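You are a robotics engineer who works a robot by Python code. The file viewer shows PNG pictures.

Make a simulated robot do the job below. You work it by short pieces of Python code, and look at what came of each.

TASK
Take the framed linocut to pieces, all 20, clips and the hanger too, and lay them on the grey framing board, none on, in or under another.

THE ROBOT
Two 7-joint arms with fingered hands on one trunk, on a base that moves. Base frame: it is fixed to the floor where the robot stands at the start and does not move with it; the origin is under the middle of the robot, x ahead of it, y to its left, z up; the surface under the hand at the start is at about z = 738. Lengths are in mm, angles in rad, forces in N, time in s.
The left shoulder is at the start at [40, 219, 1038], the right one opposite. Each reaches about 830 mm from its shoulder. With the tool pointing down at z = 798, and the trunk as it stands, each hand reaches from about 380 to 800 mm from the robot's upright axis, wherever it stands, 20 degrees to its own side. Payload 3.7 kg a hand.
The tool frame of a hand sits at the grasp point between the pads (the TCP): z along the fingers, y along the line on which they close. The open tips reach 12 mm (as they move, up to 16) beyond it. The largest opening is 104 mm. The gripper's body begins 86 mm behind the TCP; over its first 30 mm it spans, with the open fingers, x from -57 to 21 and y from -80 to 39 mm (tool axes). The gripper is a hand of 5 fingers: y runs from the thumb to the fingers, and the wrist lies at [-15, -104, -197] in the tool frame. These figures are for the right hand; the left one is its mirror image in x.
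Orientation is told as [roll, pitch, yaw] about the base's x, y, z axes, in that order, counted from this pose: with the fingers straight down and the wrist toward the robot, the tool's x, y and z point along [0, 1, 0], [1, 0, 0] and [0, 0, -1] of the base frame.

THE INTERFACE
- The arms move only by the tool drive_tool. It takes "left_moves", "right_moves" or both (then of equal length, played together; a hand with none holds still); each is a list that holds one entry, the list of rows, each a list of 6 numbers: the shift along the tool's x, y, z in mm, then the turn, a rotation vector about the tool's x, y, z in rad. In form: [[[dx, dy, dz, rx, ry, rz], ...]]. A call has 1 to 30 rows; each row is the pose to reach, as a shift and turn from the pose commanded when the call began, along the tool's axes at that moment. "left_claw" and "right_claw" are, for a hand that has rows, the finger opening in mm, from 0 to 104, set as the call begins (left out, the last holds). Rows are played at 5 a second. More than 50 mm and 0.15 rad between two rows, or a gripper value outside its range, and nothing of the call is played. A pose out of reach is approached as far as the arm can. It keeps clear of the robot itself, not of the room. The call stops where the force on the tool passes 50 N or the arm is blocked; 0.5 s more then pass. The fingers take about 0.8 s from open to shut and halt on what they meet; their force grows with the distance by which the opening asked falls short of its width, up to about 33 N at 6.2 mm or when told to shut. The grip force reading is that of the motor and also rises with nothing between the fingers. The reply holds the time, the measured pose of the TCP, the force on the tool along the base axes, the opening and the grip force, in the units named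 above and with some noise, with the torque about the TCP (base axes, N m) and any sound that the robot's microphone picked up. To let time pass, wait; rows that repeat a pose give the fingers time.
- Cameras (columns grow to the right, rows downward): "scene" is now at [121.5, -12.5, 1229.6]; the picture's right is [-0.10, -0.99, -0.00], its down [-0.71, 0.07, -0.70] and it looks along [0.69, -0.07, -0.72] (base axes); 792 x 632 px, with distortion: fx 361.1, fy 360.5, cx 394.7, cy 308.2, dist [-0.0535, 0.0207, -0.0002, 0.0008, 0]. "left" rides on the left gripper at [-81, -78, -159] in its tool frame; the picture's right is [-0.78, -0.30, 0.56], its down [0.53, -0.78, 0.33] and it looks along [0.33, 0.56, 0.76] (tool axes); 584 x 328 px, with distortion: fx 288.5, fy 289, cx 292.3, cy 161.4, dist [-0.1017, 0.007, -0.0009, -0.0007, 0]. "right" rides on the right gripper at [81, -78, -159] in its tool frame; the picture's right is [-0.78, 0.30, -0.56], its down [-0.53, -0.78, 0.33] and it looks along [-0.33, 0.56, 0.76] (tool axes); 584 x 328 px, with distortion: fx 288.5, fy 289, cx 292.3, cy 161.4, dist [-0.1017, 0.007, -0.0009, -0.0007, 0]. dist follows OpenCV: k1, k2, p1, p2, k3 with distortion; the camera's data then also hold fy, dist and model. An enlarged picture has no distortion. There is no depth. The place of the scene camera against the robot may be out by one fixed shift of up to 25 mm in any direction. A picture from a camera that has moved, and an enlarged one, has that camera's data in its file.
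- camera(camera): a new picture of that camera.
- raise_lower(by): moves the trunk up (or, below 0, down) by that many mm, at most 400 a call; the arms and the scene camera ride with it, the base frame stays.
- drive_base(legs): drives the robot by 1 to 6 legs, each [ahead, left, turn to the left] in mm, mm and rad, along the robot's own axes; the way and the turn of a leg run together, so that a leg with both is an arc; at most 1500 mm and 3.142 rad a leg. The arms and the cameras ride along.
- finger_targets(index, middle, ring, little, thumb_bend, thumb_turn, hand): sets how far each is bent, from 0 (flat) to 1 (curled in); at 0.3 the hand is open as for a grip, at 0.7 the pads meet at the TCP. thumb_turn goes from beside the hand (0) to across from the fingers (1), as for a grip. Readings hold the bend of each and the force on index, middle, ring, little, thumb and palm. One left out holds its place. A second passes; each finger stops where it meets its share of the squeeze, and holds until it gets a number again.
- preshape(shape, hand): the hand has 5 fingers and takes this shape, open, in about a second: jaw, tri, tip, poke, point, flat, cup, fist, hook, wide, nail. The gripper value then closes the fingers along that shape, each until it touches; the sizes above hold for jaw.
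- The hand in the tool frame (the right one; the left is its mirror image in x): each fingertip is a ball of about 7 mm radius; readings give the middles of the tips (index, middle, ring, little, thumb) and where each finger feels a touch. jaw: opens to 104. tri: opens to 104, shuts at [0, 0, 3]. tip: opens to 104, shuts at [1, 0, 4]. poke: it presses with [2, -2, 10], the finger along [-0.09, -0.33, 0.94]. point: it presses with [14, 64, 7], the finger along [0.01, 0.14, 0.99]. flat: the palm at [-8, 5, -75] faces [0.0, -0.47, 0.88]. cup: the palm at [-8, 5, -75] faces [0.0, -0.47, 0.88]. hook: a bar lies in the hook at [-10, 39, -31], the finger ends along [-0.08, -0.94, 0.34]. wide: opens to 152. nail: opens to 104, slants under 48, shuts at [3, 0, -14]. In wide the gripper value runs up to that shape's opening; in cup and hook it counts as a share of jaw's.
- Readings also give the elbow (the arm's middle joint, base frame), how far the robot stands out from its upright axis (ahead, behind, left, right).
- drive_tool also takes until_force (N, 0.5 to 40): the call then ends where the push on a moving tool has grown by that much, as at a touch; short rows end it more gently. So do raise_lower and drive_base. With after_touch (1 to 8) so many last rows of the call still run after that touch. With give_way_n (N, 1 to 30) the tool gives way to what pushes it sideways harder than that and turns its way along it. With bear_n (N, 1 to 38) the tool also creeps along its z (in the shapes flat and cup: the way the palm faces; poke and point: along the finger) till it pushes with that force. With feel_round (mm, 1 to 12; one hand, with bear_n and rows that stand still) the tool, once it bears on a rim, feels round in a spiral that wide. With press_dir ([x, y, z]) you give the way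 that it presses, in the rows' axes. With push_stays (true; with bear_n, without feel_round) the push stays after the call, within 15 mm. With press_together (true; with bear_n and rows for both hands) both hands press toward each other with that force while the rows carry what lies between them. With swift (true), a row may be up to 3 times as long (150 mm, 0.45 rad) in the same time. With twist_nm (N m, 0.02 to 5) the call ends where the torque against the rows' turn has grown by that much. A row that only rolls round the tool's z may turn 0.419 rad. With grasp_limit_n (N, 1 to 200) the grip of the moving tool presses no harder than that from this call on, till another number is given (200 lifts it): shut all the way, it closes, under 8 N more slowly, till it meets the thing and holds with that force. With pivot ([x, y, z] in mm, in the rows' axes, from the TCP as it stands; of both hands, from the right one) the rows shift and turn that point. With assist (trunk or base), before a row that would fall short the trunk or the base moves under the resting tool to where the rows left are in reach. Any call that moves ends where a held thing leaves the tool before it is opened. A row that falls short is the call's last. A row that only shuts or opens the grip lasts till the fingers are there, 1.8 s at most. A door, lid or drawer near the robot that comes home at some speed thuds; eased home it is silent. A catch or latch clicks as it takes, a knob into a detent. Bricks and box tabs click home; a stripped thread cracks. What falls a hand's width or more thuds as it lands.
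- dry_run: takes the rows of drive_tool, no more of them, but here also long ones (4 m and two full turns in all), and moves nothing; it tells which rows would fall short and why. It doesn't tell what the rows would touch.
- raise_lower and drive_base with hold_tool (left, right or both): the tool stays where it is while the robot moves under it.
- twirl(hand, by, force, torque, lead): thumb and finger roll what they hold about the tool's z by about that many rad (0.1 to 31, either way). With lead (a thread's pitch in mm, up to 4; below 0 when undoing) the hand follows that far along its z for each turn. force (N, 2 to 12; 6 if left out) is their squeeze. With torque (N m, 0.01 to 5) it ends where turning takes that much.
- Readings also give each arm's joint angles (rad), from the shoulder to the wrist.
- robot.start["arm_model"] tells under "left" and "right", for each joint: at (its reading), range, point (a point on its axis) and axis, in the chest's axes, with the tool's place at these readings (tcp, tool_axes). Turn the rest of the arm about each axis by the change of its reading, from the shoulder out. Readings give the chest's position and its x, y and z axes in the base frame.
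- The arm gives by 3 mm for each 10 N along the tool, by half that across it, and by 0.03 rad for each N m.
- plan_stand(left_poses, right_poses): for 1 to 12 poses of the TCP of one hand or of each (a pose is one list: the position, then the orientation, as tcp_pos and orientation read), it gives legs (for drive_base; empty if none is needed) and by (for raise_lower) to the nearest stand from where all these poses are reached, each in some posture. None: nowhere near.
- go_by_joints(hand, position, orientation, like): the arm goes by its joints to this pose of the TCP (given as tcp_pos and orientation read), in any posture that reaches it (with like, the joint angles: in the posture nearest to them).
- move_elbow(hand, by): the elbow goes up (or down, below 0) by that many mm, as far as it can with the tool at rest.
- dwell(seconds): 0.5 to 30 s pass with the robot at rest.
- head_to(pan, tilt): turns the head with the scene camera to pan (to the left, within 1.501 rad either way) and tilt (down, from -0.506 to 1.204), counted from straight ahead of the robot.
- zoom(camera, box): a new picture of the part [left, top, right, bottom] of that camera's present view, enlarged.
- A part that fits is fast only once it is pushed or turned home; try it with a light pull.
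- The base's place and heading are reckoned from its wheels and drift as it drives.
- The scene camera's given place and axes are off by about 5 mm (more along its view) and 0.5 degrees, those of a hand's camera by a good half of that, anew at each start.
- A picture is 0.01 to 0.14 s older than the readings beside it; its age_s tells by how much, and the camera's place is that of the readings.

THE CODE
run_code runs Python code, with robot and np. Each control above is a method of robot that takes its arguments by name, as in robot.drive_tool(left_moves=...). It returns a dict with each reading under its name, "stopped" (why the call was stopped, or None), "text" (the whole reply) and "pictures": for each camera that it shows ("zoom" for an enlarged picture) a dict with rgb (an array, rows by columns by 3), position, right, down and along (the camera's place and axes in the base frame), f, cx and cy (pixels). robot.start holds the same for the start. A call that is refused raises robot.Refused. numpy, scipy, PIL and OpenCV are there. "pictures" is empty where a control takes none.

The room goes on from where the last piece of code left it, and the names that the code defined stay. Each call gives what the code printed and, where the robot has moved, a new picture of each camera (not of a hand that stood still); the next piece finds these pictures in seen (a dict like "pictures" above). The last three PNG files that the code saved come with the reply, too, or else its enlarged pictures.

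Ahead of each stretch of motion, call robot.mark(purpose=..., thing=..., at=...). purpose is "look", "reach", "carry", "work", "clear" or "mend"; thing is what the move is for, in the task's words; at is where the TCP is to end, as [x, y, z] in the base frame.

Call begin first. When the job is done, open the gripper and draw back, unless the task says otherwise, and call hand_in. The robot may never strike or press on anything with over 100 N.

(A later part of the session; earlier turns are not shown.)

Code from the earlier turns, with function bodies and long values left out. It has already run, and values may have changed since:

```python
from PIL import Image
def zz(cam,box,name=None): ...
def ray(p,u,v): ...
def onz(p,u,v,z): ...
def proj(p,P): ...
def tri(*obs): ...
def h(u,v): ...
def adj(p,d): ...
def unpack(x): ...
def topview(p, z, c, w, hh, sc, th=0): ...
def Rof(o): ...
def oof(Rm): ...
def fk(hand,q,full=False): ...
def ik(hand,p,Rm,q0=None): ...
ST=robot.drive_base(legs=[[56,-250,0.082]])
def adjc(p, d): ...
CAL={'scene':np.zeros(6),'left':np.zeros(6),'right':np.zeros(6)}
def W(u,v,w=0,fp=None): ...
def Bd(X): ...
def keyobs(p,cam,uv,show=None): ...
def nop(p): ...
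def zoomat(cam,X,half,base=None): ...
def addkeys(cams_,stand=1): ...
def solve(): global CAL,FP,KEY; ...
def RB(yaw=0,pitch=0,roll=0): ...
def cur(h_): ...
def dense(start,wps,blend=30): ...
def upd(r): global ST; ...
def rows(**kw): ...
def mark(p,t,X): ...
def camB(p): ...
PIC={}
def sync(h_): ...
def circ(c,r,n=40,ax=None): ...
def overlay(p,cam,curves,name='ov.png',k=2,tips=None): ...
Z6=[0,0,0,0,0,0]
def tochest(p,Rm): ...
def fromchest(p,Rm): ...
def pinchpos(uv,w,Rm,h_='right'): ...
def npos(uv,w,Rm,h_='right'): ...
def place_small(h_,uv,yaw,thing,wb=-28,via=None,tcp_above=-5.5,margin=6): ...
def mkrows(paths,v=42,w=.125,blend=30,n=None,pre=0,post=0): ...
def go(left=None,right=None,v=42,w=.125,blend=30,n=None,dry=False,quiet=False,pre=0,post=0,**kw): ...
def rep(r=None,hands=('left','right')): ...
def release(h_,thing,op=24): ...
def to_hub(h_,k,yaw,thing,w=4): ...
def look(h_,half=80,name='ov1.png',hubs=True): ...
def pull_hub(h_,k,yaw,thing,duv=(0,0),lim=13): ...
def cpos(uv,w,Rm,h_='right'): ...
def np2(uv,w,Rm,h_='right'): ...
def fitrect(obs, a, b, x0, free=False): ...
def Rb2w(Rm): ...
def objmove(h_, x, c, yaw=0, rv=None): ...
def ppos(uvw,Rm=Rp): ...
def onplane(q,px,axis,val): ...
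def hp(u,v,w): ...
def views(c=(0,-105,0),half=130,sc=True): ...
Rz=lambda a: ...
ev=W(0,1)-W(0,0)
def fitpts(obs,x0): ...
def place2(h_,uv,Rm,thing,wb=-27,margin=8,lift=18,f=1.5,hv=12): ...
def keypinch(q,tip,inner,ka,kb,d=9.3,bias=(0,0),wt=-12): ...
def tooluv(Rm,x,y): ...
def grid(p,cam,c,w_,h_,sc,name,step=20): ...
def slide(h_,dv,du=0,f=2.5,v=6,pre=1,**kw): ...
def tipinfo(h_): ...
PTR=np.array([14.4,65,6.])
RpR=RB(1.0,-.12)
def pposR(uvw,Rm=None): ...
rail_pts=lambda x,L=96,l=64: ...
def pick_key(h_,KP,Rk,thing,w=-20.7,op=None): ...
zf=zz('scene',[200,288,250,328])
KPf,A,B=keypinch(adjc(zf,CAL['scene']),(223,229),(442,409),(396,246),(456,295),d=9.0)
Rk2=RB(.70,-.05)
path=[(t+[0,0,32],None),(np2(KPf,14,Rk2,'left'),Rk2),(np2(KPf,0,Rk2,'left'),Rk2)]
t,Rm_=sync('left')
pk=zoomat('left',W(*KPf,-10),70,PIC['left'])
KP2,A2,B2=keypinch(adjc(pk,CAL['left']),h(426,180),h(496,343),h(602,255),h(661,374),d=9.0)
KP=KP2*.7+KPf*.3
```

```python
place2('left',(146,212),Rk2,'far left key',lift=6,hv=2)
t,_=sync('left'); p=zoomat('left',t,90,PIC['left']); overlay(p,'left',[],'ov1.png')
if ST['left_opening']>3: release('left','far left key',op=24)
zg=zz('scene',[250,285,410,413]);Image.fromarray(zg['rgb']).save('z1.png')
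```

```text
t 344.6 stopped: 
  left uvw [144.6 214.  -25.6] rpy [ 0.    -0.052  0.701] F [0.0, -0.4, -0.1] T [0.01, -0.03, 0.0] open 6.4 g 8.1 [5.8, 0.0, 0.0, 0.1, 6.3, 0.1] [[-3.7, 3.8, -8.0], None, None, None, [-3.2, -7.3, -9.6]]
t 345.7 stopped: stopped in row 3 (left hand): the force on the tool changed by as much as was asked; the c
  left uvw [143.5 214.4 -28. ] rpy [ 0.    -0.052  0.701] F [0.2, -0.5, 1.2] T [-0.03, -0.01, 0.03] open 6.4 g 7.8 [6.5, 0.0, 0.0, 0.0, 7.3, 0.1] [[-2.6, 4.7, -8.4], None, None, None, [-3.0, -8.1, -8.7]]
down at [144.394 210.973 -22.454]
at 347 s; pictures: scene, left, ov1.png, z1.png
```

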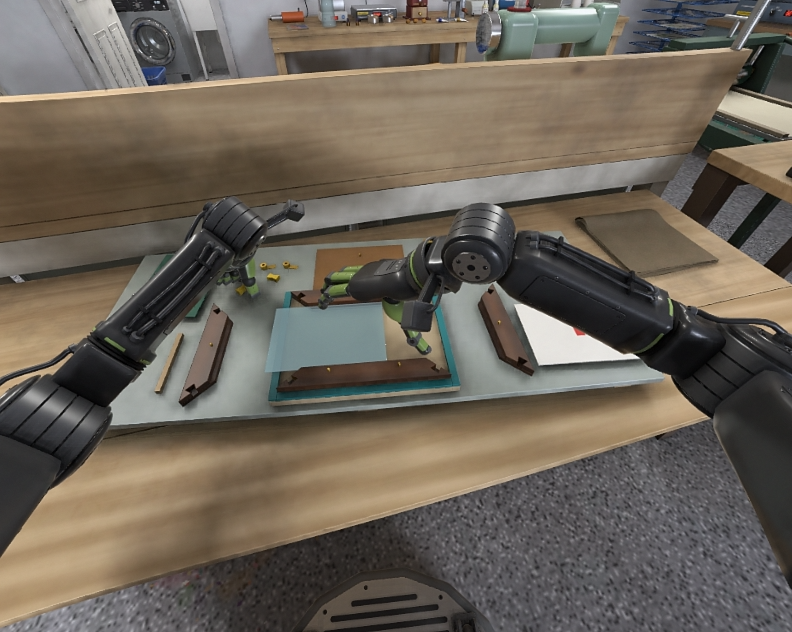

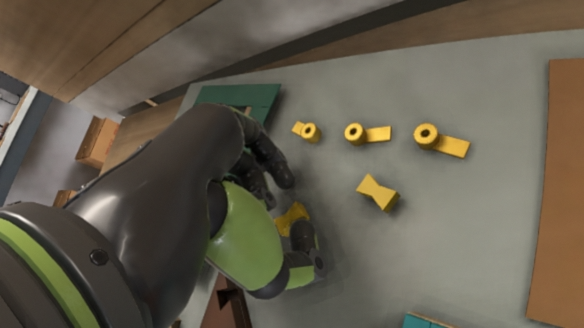

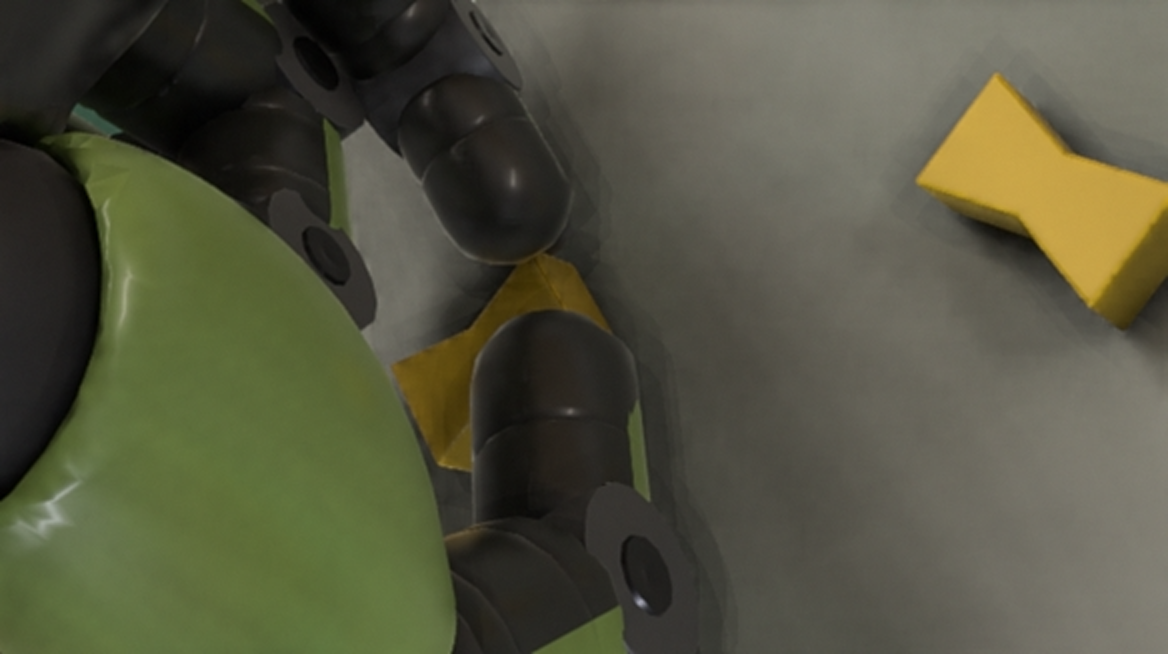

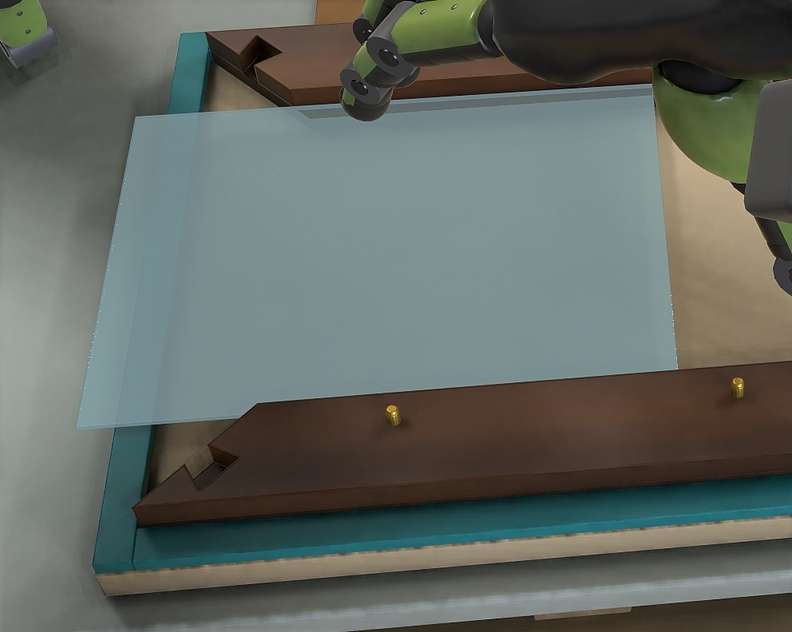

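```python
qg=adjc(zg,CAL['scene'])
for px in [(78,426),(135,117),(652,85)]: print(onplane(qg,px,2,-6.2).round(1))
for px in [(258,404),(133,507),(291,88),(206,32)]: print('rail',onplane(qg,px,2,0).round(1))
for px in [(93,567),(180,34)]: print('fence',onplane(qg,px,2,-10).round(1))
zr=zz('scene',[150,290,290,412]);Image.fromarray(zr['rgb']).save('z1.png')
tL,_=sync('left');tR,_=sync('right')
Rw=RB(0,0,-.07)
pL=[(tL+[0,0,34],None),(W(0,152,30),Rw)]
pR=[(pposR((0,-18,22)),RpR)]
print(go(left=pL,right=pR,blend=15,dry=True))
```

```text
[-63.2 142.4  -6.2]
[ 62.4 142.2  -6.2]
[ 60.7 -34.8  -6.2]
rail [-64.9  89.1   0. ]
rail [-96.2 120.8   0. ]
rail [65.  88.6  0. ]
rail [ 96.  120.4  -0. ]
fence [-108.1  132.5  -10. ]
fence [106.8 132.8 -10. ]
every row is in reach
left fingertips at the last pose, as now bent (base frame): [[571.0, -50.0, 841.0], [547.0, -39.0, 875.0], [543.0, -23.0, 884.0], [539.0, -12.0, 888.0], [532.0, -54.0, 843.0]]
right fingertips at the last pose, as now bent (base frame): [[581.0, -212.0, 838.0], [596.0, -219.0, 837.0], [611.0, -226.0, 841.0], [622.0, -242.0, 860.0], [509.0, -357.0, 820.0]]
at 347 s; pictures: scene, z1.png
```

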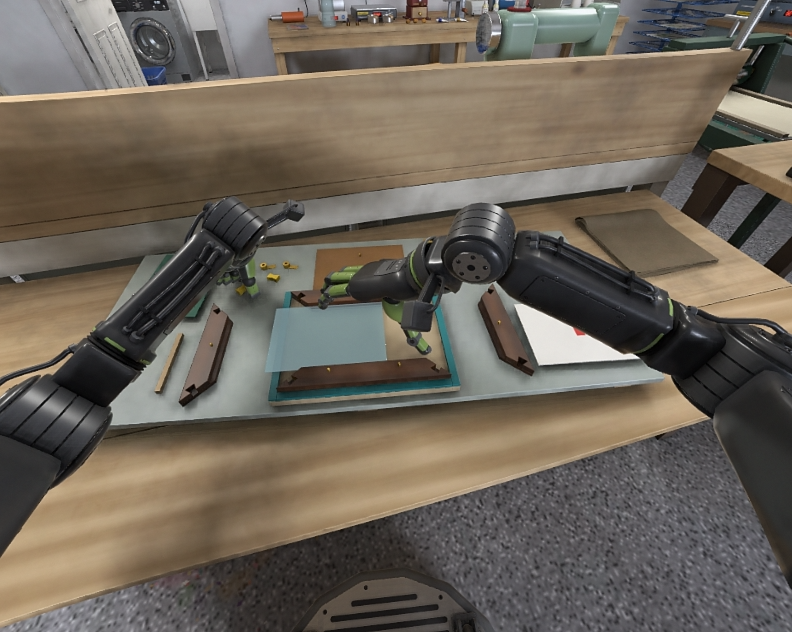

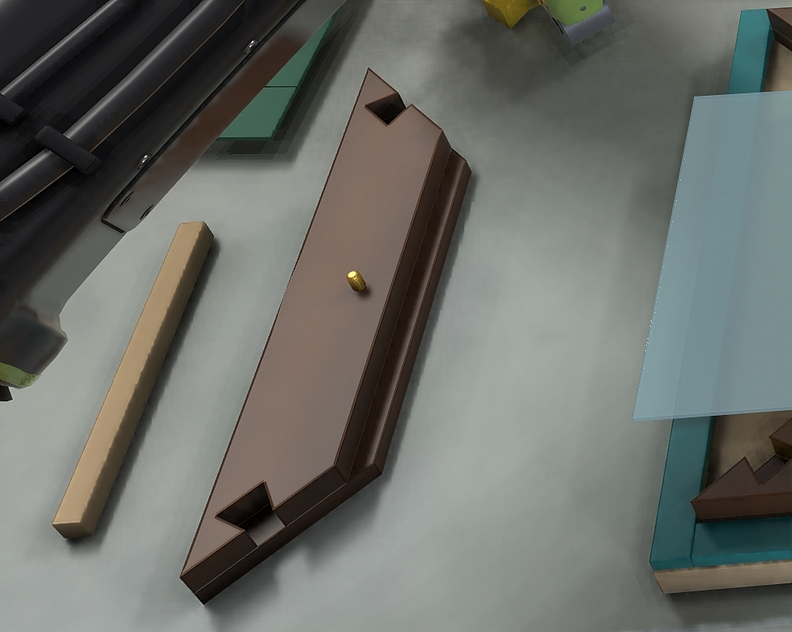

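```python
qr_=adjc(zr,CAL['scene'])
print('pin',onplane(qr_,(353,274),2,-5.4).round(1),[onplane(qr_,px,2,-12).round(1) for px in [(181,576),(368,68),(334,466),(444,131)]])
pR=[(pposR((0,-22,22)),RpR)]
mark('reach','glass',pposR((0,-22,0.8)))
r=go(left=pL,right=pR,blend=15)
r=upd(robot.preshape(shape='point',hand='right'))
r=upd(robot.preshape(shape='wide',hand='left'))
sync('left');sync('right'); rep(); print(ST['right_fingertips'],ST['left_fingertips'])
```

```text
pin [ -3.5 234.4  -5.4] [array([-98.6, 257.4, -12. ]), array([ 92.7, 256.1, -12. ]), array([-67.5, 225.8, -12. ]), array([ 60.4, 223.9, -12. ])]
t 349.5 stopped: 
  left uvw [  3.2 150.7  29.2] rpy [-0.069  0.005  0.007] F [-0.5, -1.1, -0.4] T [0.01, 0.02, -0.02] open 23.8 g 0.1 [0.0, 0.1, 0.0, 0.0, 0.0, 0.1] 
  right uvw [-21.1 -82.6  17.3] rpy [ 0.002 -0.122  0.996] F [0.1, 0.8, -0.2] T [-0.04, 0.02, 0.0] open 149.9 g 0.2 [0.0, 0.0, 0.0, 0.0, 0.0, 0.0] 
t 352.0 stopped: 
  left uvw [  2.  151.5  30. ] rpy [-0.072  0.004  0.008] F [0.1, -0.4, 0.2] T [-0.04, 0.0, -0.01] open 149.3 g 0.1 [0.0, 0.0, 0.0, 0.0, 0.0, 0.1] [[-2.6, 4.7, -8.4], None, None, None, [-3.0, -8.1, -8.7]]
  right uvw [-21.9 -83.3  19.1] rpy [ 0.001 -0.122  0.996] F [-0.2, -0.1, -0.8] T [-0.01, 0.03, 0.03] open 0.0 g 0.2 [0.0, 0.0, 0.0, 0.0, 0.1, 0.0] [None, [-9.8, 85.9, -4.6], None, None, [0.3, -82.9, -8.4]]
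[[14.2, 63.6, -0.3], [-10.1, -7.3, -56.6], [-25.4, -9.6, -62.8], [-37.0, -10.5, -66.6], [17.9, 31.4, -27.0]] [[-3.8, 81.6, -13.7], [11.8, 76.9, -11.5], [27.7, 79.6, -14.3], [44.9, 68.7, -29.0], [0.4, -82.2, -12.8]]
at 352 s; pictures: scene, right, left
```

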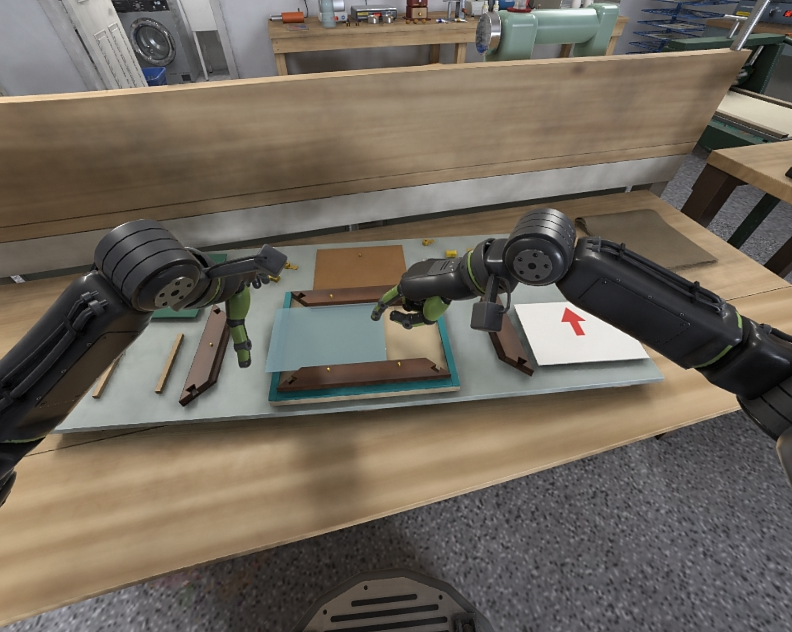

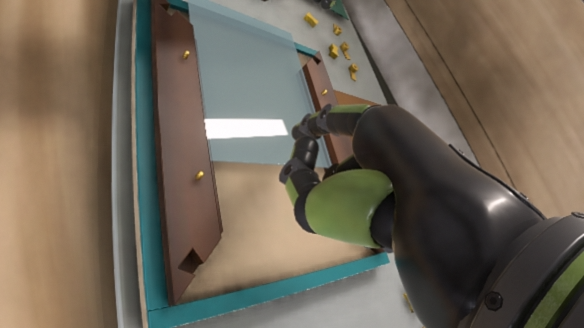

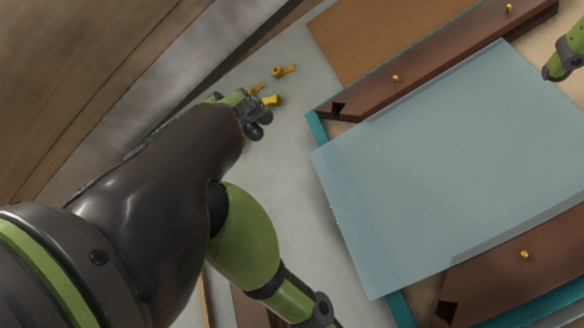

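```python
r=go(right=[(pposR((0,-22,-10)),RpR)],v=5,until_force=1.5)
t,Rm_=sync('right'); tip=Bd(t+Rm_@PTR); print(tip)
if r['stopped'] and -9<tip[2]<-2:
    mark('work','glass',t+86*ev)
    r=slide('right',86,f=3,v=7)
    t,Rm_=sync('right'); print(Bd(t+Rm_@PTR))
sync('left')
zg=zz('scene',[180,280,360,424]);Image.fromarray(zg['rgb']).save('z1.png')
```

```text
t 354.1 stopped: stopped in row 7 (right hand): the force on the tool changed by as much as was asked; the 
  right uvw [-22.5 -83.2  -9.4] rpy [-0.001 -0.116  1.004] F [0.4, 0.3, 0.9] T [0.07, -0.05, 0.01] open 95.8 g 0.0 [1.0, 0.0, 0.1, 0.0, 0.0, 0.0] [[13.8, 61.8, 6.0], None, None, None, None]
[ -0.471 -22.001  -6.16 ]
t 357.4 stopped: 
  right uvw [-23.2   1.2 -10.7] rpy [ 0.003 -0.122  1.001] F [-0.6, -1.4, 3.1] T [0.19, -0.07, 0.01] open 0.0 g 0.1 [3.1, 0.0, 0.1, 0.1, 0.0, 0.1] [[14.0, 62.8, 5.3], None, None, None, None]
[-1.27  63.389 -6.267]
at 357 s; pictures: scene, right, z1.png
```

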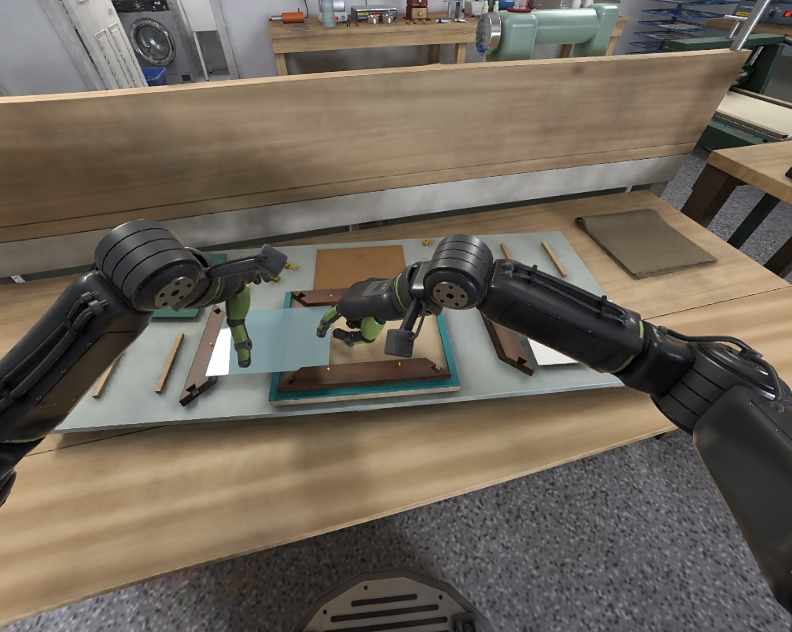

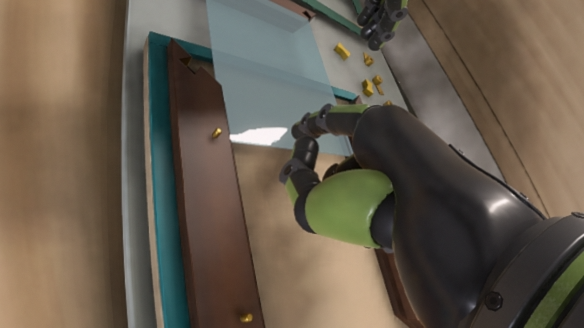

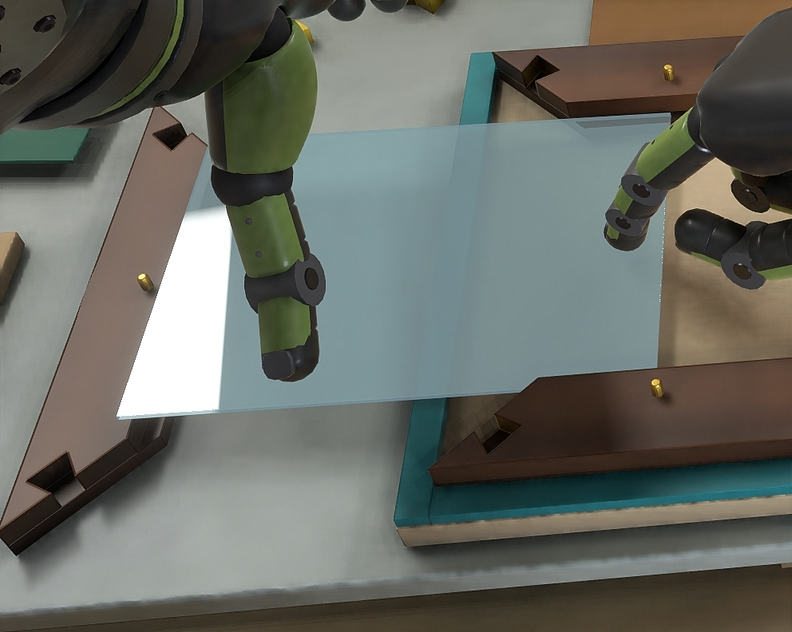

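```python
qg=adjc(zg,CAL['scene'])
g1=onplane(qg,(117,415),2,-6.2);g2=onplane(qg,(671,113),2,-6.2);print(g1.round(1),g2.round(1),((g1+g2)/2).round(1))
sync('left')
mark('reach','glass',W(-0.5,147.5,-17))
r=go(left=[(W(-0.5,148,2),Rw)],v=14,left_claw=140)
sync('left')
r=go(left=[(W(-0.5,147.5,-17),Rw)],v=5,until_force=2)
t,Rm_=sync('left'); print(Bd(t),[Bd(t+Rm_@np.array(f)).round(1) for f in ST['left_fingertips']])
zg2=zz('scene',[200,310,320,406]);Image.fromarray(zg2['rgb']).save('z1.png')
p=zoomat('left',W(70,150,-8),60,PIC['left']); overlay(p,'left',[],'ov1.png',tips='left')
sync('right');p=zoomat('right',W(70,160,-8),60,PIC['right']); overlay(p,'right',[],'ov2.png')
```

```text
[-61.7 228.2  -6.2] [60.8 49.3 -6.2] [ -0.5 138.8  -6.2]
t 358.8 stopped: 
  left uvw [ -0.6 148.9  -0.8] rpy [-0.072 -0.002  0.001] F [-0.4, 0.4, 0.3] T [0.0, 0.02, -0.03] open 139.4 g 0.0 [0.0, 0.1, 0.1, 0.0, 0.1, 0.0] 
t 360.1 stopped: 
  left uvw [  1.1 149.9 -18.6] rpy [-0.065  0.006 -0.001] F [-0.4, 0.5, 0.0] T [0.01, -0.02, 0.0] open 139.5 g 0.1 [0.0, 0.0, 0.0, 0.1, 0.0, 0.1] 
[ -0.719 148.734 -17.153] [array([ 76.5, 143. ,  -7.7]), array([ 76.9, 160.1, -10. ]), array([ 77.4, 177.3,  -7.4]), array([ 71.2, 193.5,   9.9]), array([-78.4, 149.5,  -7.7])]
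at 360 s; pictures: scene, left, z1.png, ov1.png, ov2.png
```

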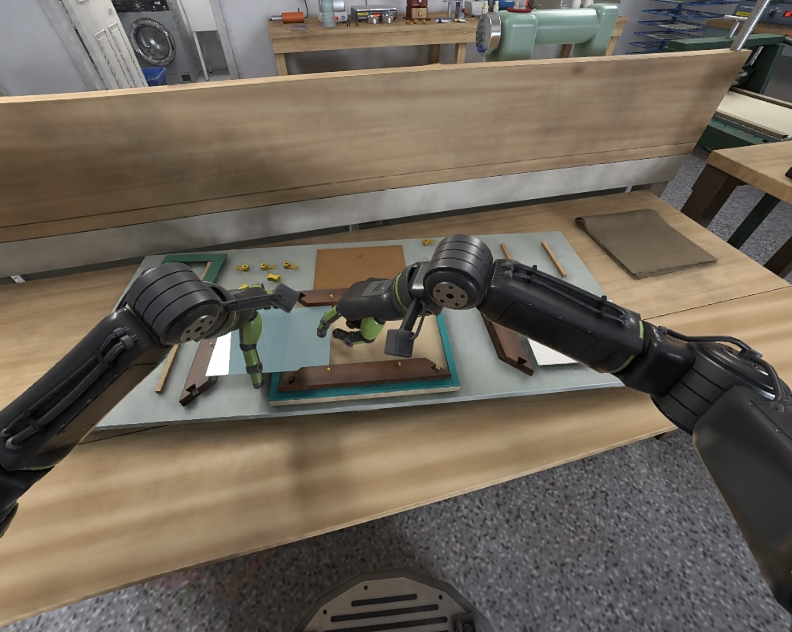

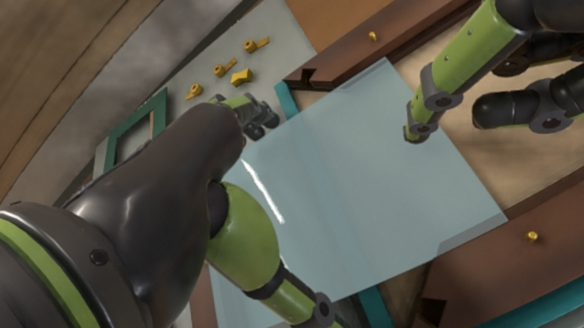

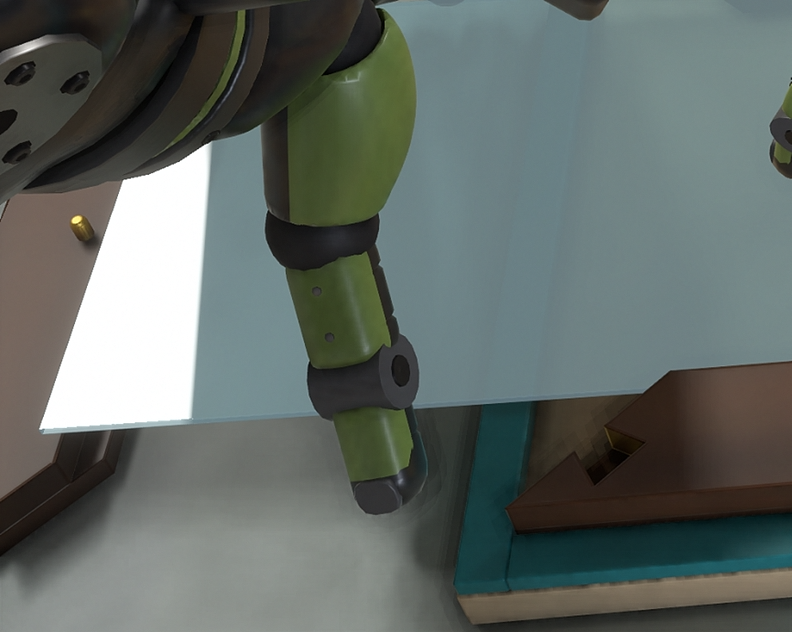

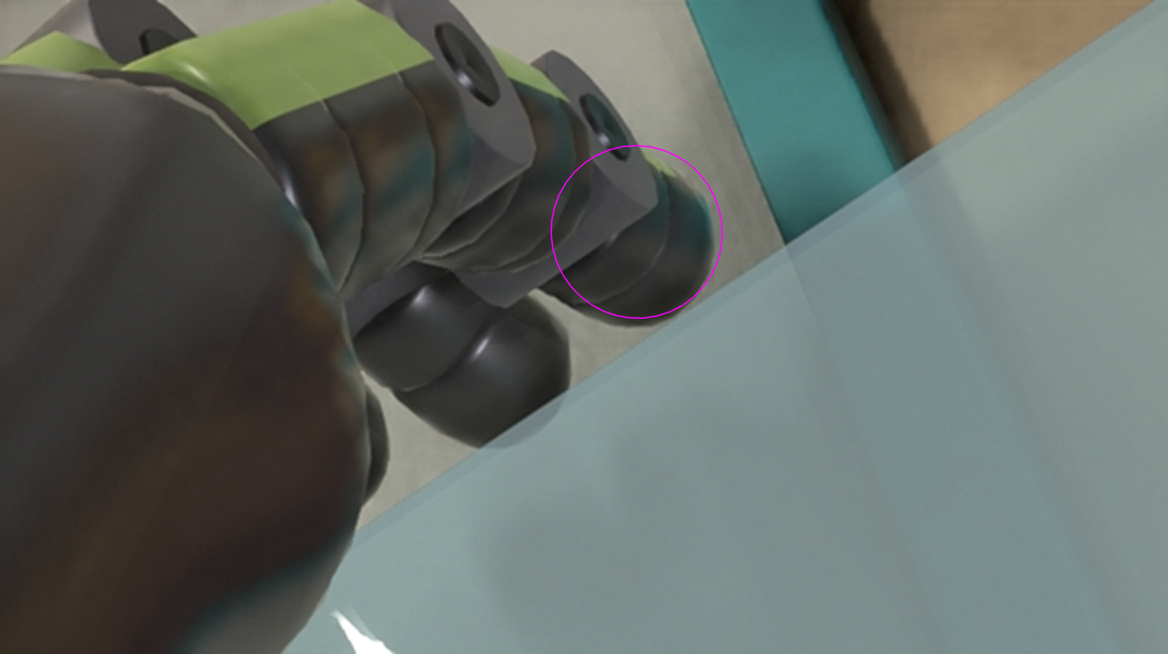

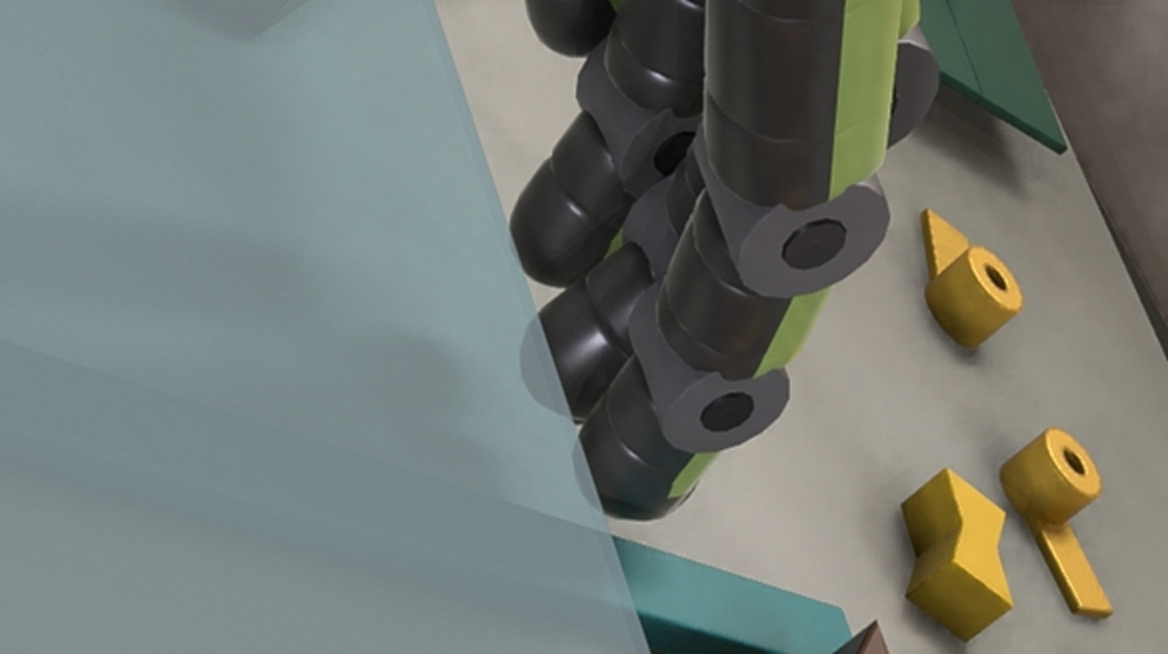

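```python
t,_=sync('left'); mark('reach','glass',t)
r=rows(left_moves=[[Z6]],left_claw=120,grasp_limit_n=6)
t,Rm_=sync('left'); print(Bd(t),[Bd(t+Rm_@np.array(f)).round(1) for f in ST['left_fingertips']])
print([None if c is None else Bd(t+Rm_@np.array(c)).round(1) for c in ST['left_touch']])
zg2=zz('scene',[200,310,320,406]);Image.fromarray(zg2['rgb']).save('z1.png')
sync('right');p=zoomat('right',W(70,160,-8),60,PIC['right']); overlay(p,'right',[],'ov2.png')
print(ST['right_finger forces'])
```

```text
t 361.6 stopped: 
  left uvw [  1.  149.6 -18.6] rpy [-0.067  0.004 -0.001] F [0.9, 0.6, 1.2] T [-0.02, -0.07, -0.01] open 123.8 g 6.1 [6.0, 0.3, 1.4, 0.0, 6.7, 0.0] [[-7.1, 63.3, -7.7], [11.2, 63.0, -7.2], [28.2, 62.5, -8.6], None, [0.4, -64.1, -8.3]]
  > left_mean force: [0.33, 0.26, 0.74]
[ -1.09  148.496 -16.417] [array([ 68.9, 142.4, -13.5]), array([ 67.2, 159.3, -15.4]), array([ 68.5, 176.7, -13.1]), array([ 56.6, 191.2,   0.4]), array([-71. , 148.4, -10.3])]
[array([ 62.2, 141.9,  -8.5]), array([ 61.9, 160.1, -10.2]), array([ 61.4, 177.2,  -9.9]), None, array([-65.2, 149.4,  -7.9])]
[3.8, 0.0, 0.1, 0.0, 0.0, 0.1]
at 362 s; pictures: scene, right, left, z1.png, ov2.png
```

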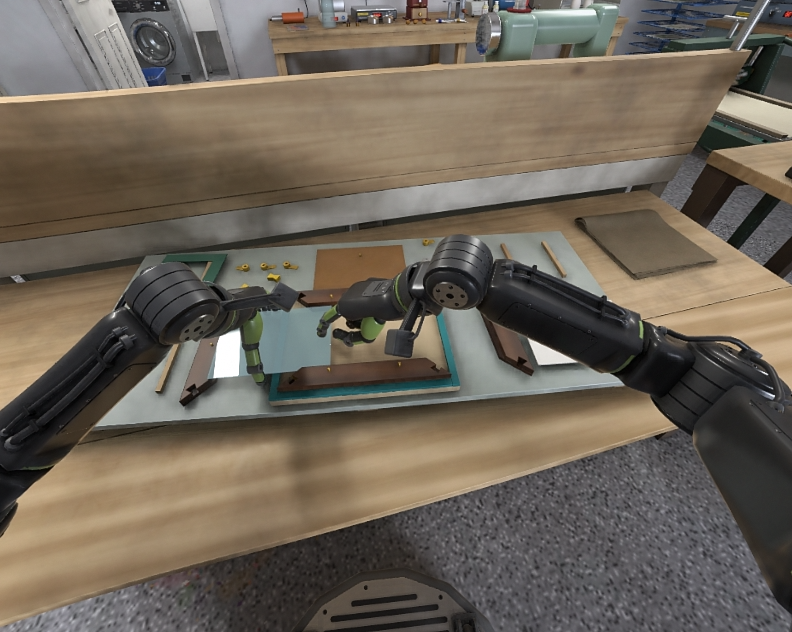

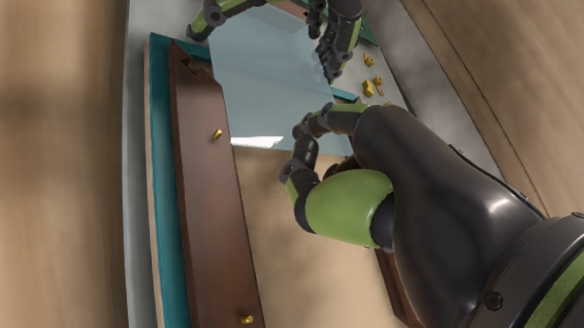

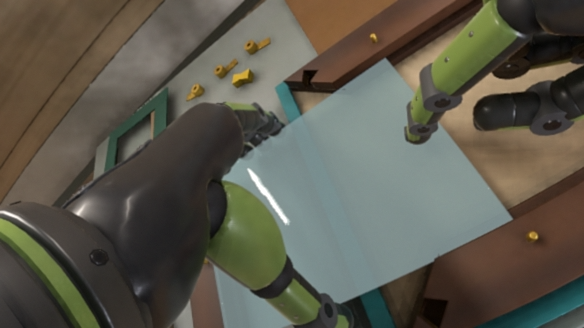

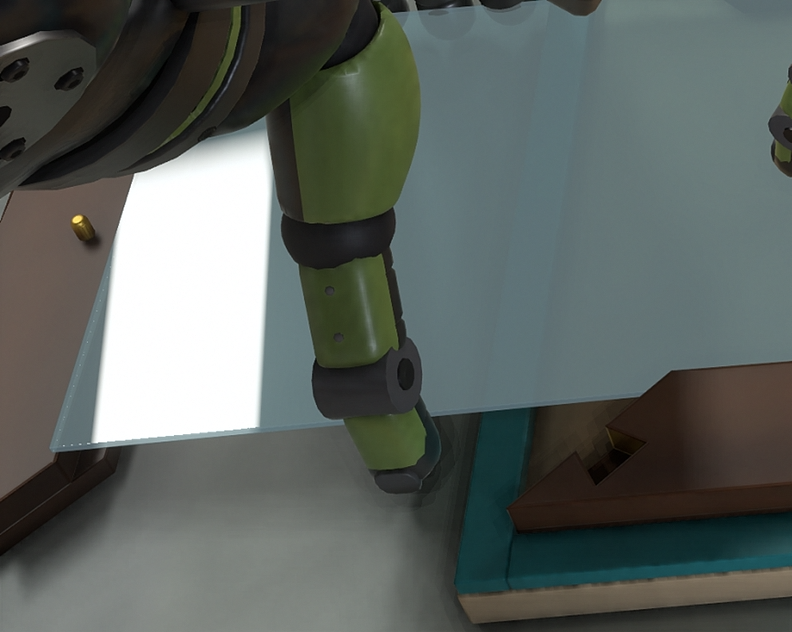

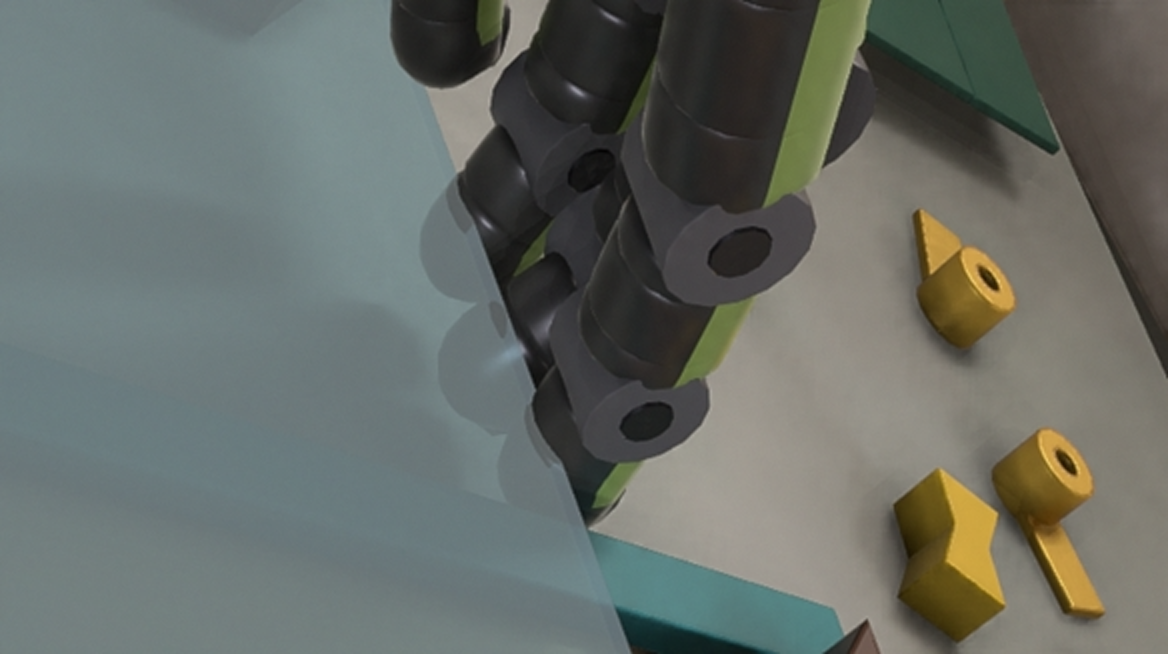

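```python
tL,RL=sync('left');tR,RR=sync('right')
mark('carry','glass',W(-21,366,-20))
m=mkrows({'left':[(tL+[0,0,15],None)]},v=5,n=3,pre=1)
m.update(mkrows({'right':[(tR+[0,0,26],None)]},v=8,n=2,post=2))
r=rows(**m)
t,Rm_=sync('left'); print(Bd(t),[Bd(t+Rm_@np.array(f)).round(1) for f in ST['left_fingertips']])
print([None if c is None else Bd(t+Rm_@np.array(c)).round(1) for c in ST['left_touch']])
zg=zz('scene',[180,280,360,424]);Image.fromarray(zg['rgb']).save('z1.png')
Image.fromarray(PIC['left']['rgb']).resize((1168,656),Image.BICUBIC).save('l.png')
sync('right');Image.fromarray(PIC['right']['rgb']).resize((1168,656),Image.BICUBIC).save('r.png')
```

```text
t 363.3 stopped: stopped in row 4 (left hand): the held thing left the tool; the commanded pose is now the 
  left uvw [  2.  149.5  -2.6] rpy [-0.067  0.006 -0.001] F [-0.4, -0.6, 0.3] T [-0.02, 0.0, 0.0] open 120.3 g 6.0 [0.1, 0.1, 0.1, 0.0, 0.0, 0.0] 
  right uvw [-23.1   0.1  14.3] rpy [ 0.    -0.12   1.003] F [0.1, -0.1, -0.3] T [0.01, 0.02, 0.0] open 95.9 g 0.0 [0.0, 0.0, 0.0, 0.0, 0.0, 0.1] 
[ -0.643 148.094  -2.531] [array([ 61.4, 141.6,  -2. ]), array([ 64.8, 159. ,  -3.3]), array([ 66.3, 176.8,  -0.8]), array([ 61.1, 192.8,  16.6]), array([-63.7, 148.5,  -1. ])]
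[array([ 62.7, 141.6,   5.2]), array([ 62.4, 159.8,   3.5]), array([ 61.9, 176.9,   3.8]), None, array([-64.7, 148.9,   6.1])]
at 363 s; pictures: scene, right, left, z1.png, l.png, r.png
```

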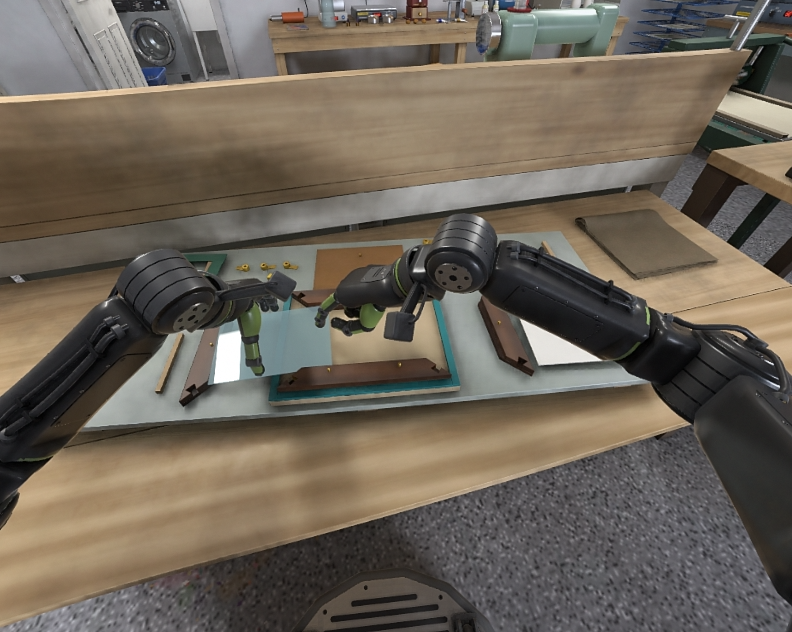

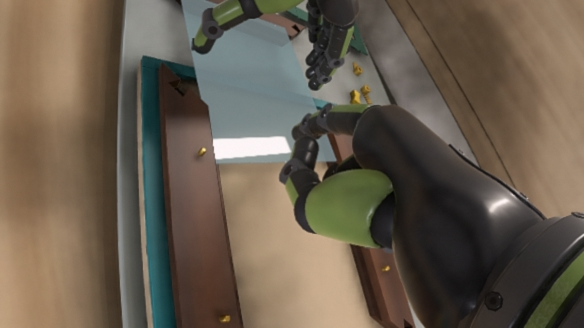

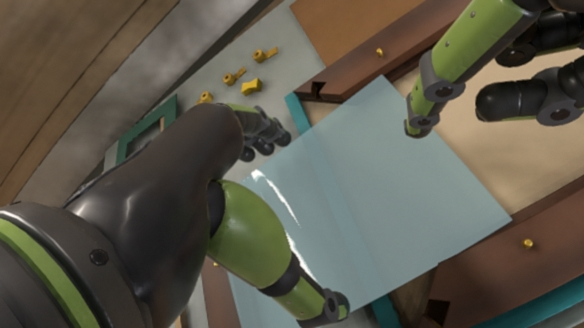

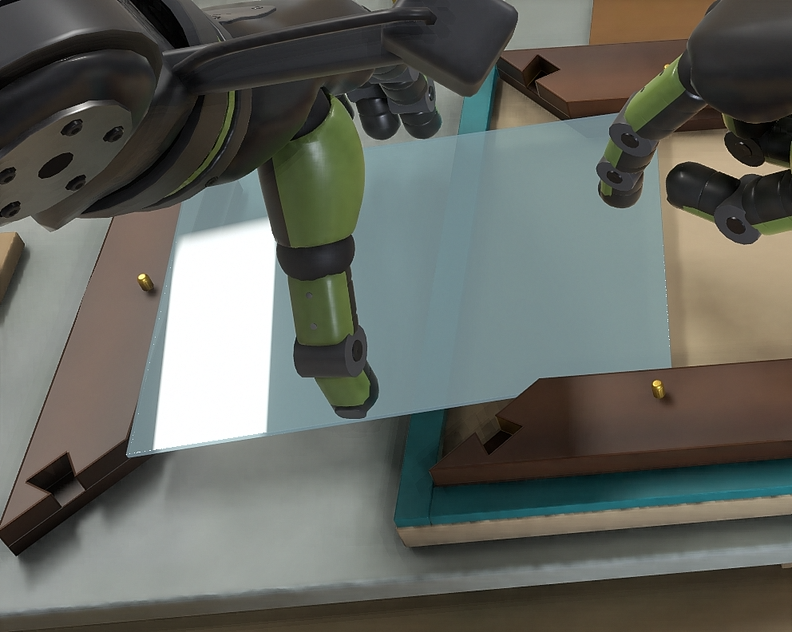

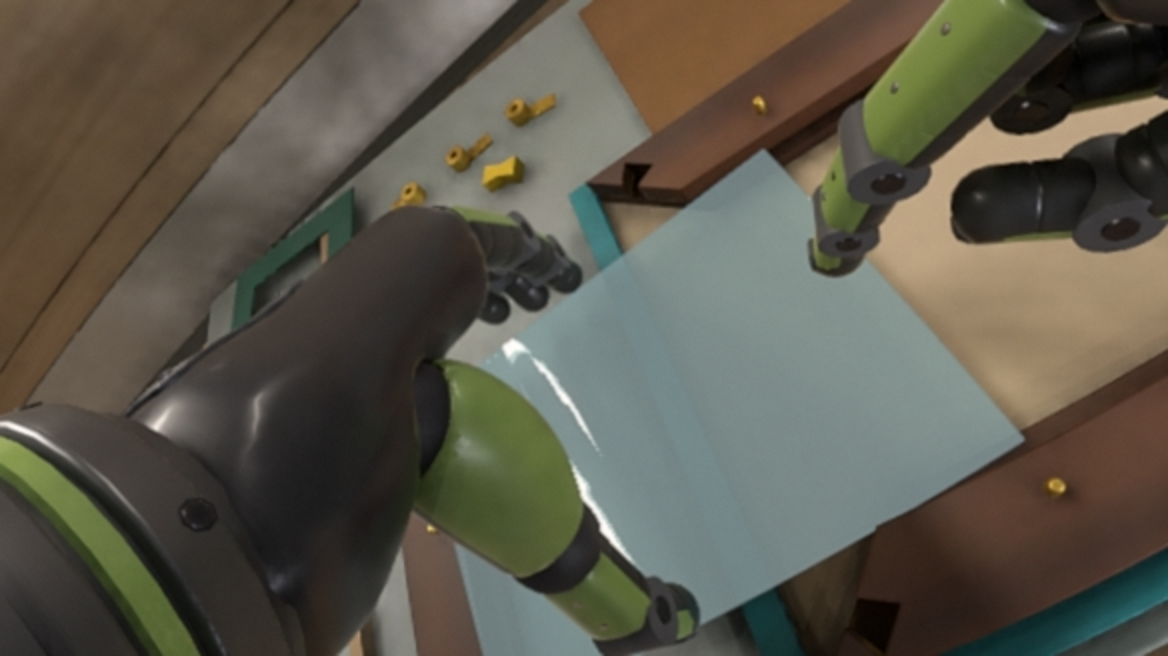

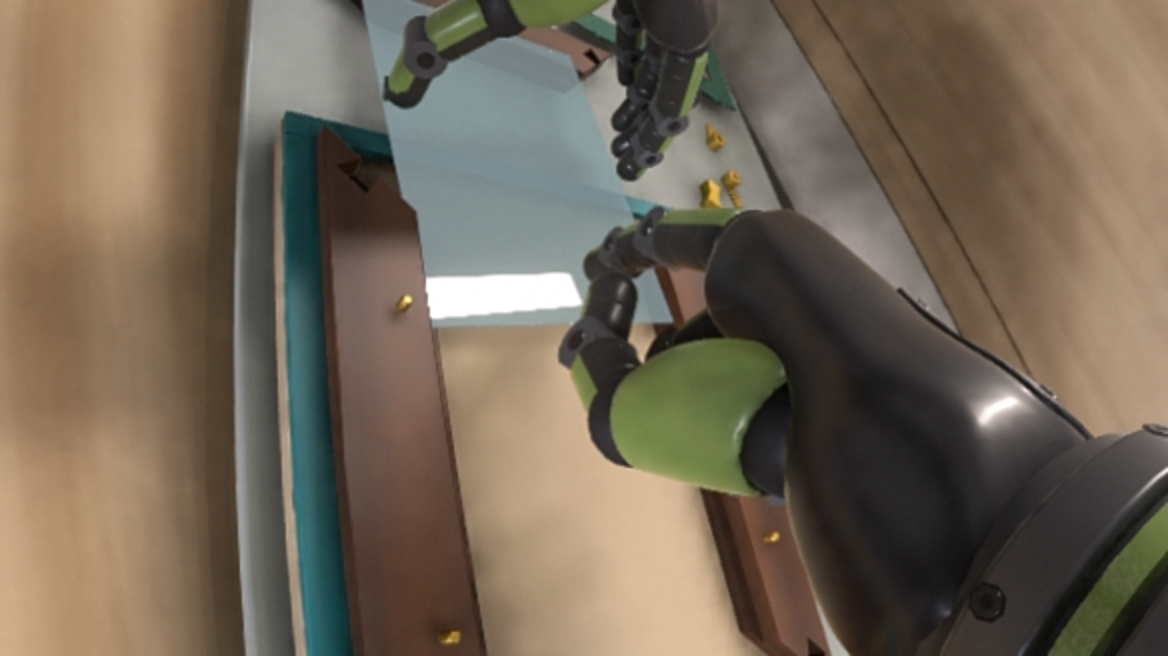

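```python
qg=adjc(zg,CAL['scene']);qL=adjc(PIC['left'],CAL['left']);qR=adjc(PIC['right'],CAL['right'])
X,e=tri((qg,357,350),(qR,*h(424,58)),(qL,*h(660,615))); print('thumb knuckle',Bd(X).round(1),e)
t,Rm_=cur('left'); print('tool',(Rm_.T@(X-t)).round(1),ST['left_fingertips'],ST['left_bend'])
zR=zz('right',[170,0,350,100]);Image.fromarray(zR['rgb']).resize((1168,654),Image.BICUBIC).save('ov2.png')
obs=[(qg,(-1,1),(127,455)),(qg,(1,-1),(654,112)),(qL,(1,-1),h(764,149)),(qL,(-1,-1),h(1025,439)),(qR,(-1,-1),h(433,327))]
zL=zz('left',[330,40,560,170]);Image.fromarray(zL['rgb']).resize((1168,660),Image.BICUBIC).save('ov1.png')
obs=[(qg,(-1,1),(127,455)),(qL,(1,-1),h(764,149)),(qL,(-1,-1),h(1025,439)),(qR,(-1,-1),h(433,327)),(qR,(1,-1),h(672,323))]
xg,res=fitrect(obs,126,177.5,np.array([-5,138,-8,0,0,0.]));print(xg.round(3),res)
z1=zz('scene',[190,300,270,390]);Image.fromarray(z1['rgb']).save('z1.png')
```

```text
thumb knuckle [-66.5 141.9  24.2] [0.81, 2.06, 1.32]
tool [ -7.8 -66.1 -25.9] [[-6.6, 62.0, -0.5], [10.8, 65.5, -0.3], [28.4, 67.0, -4.0], [43.2, 61.7, -22.4], [0.4, -63.1, -1.2]] [0.3, 0.27, 0.25, 0.23, 0.11, 0.98]
[ -6.    139.221  -8.119  -0.016   0.003   0.078] [-0.3  0.2 -0.   0.9 -0.   1.4  1.6  0.7  1.3  0.7]
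at 363 s; pictures: ov2.png, ov1.png, z1.png
```

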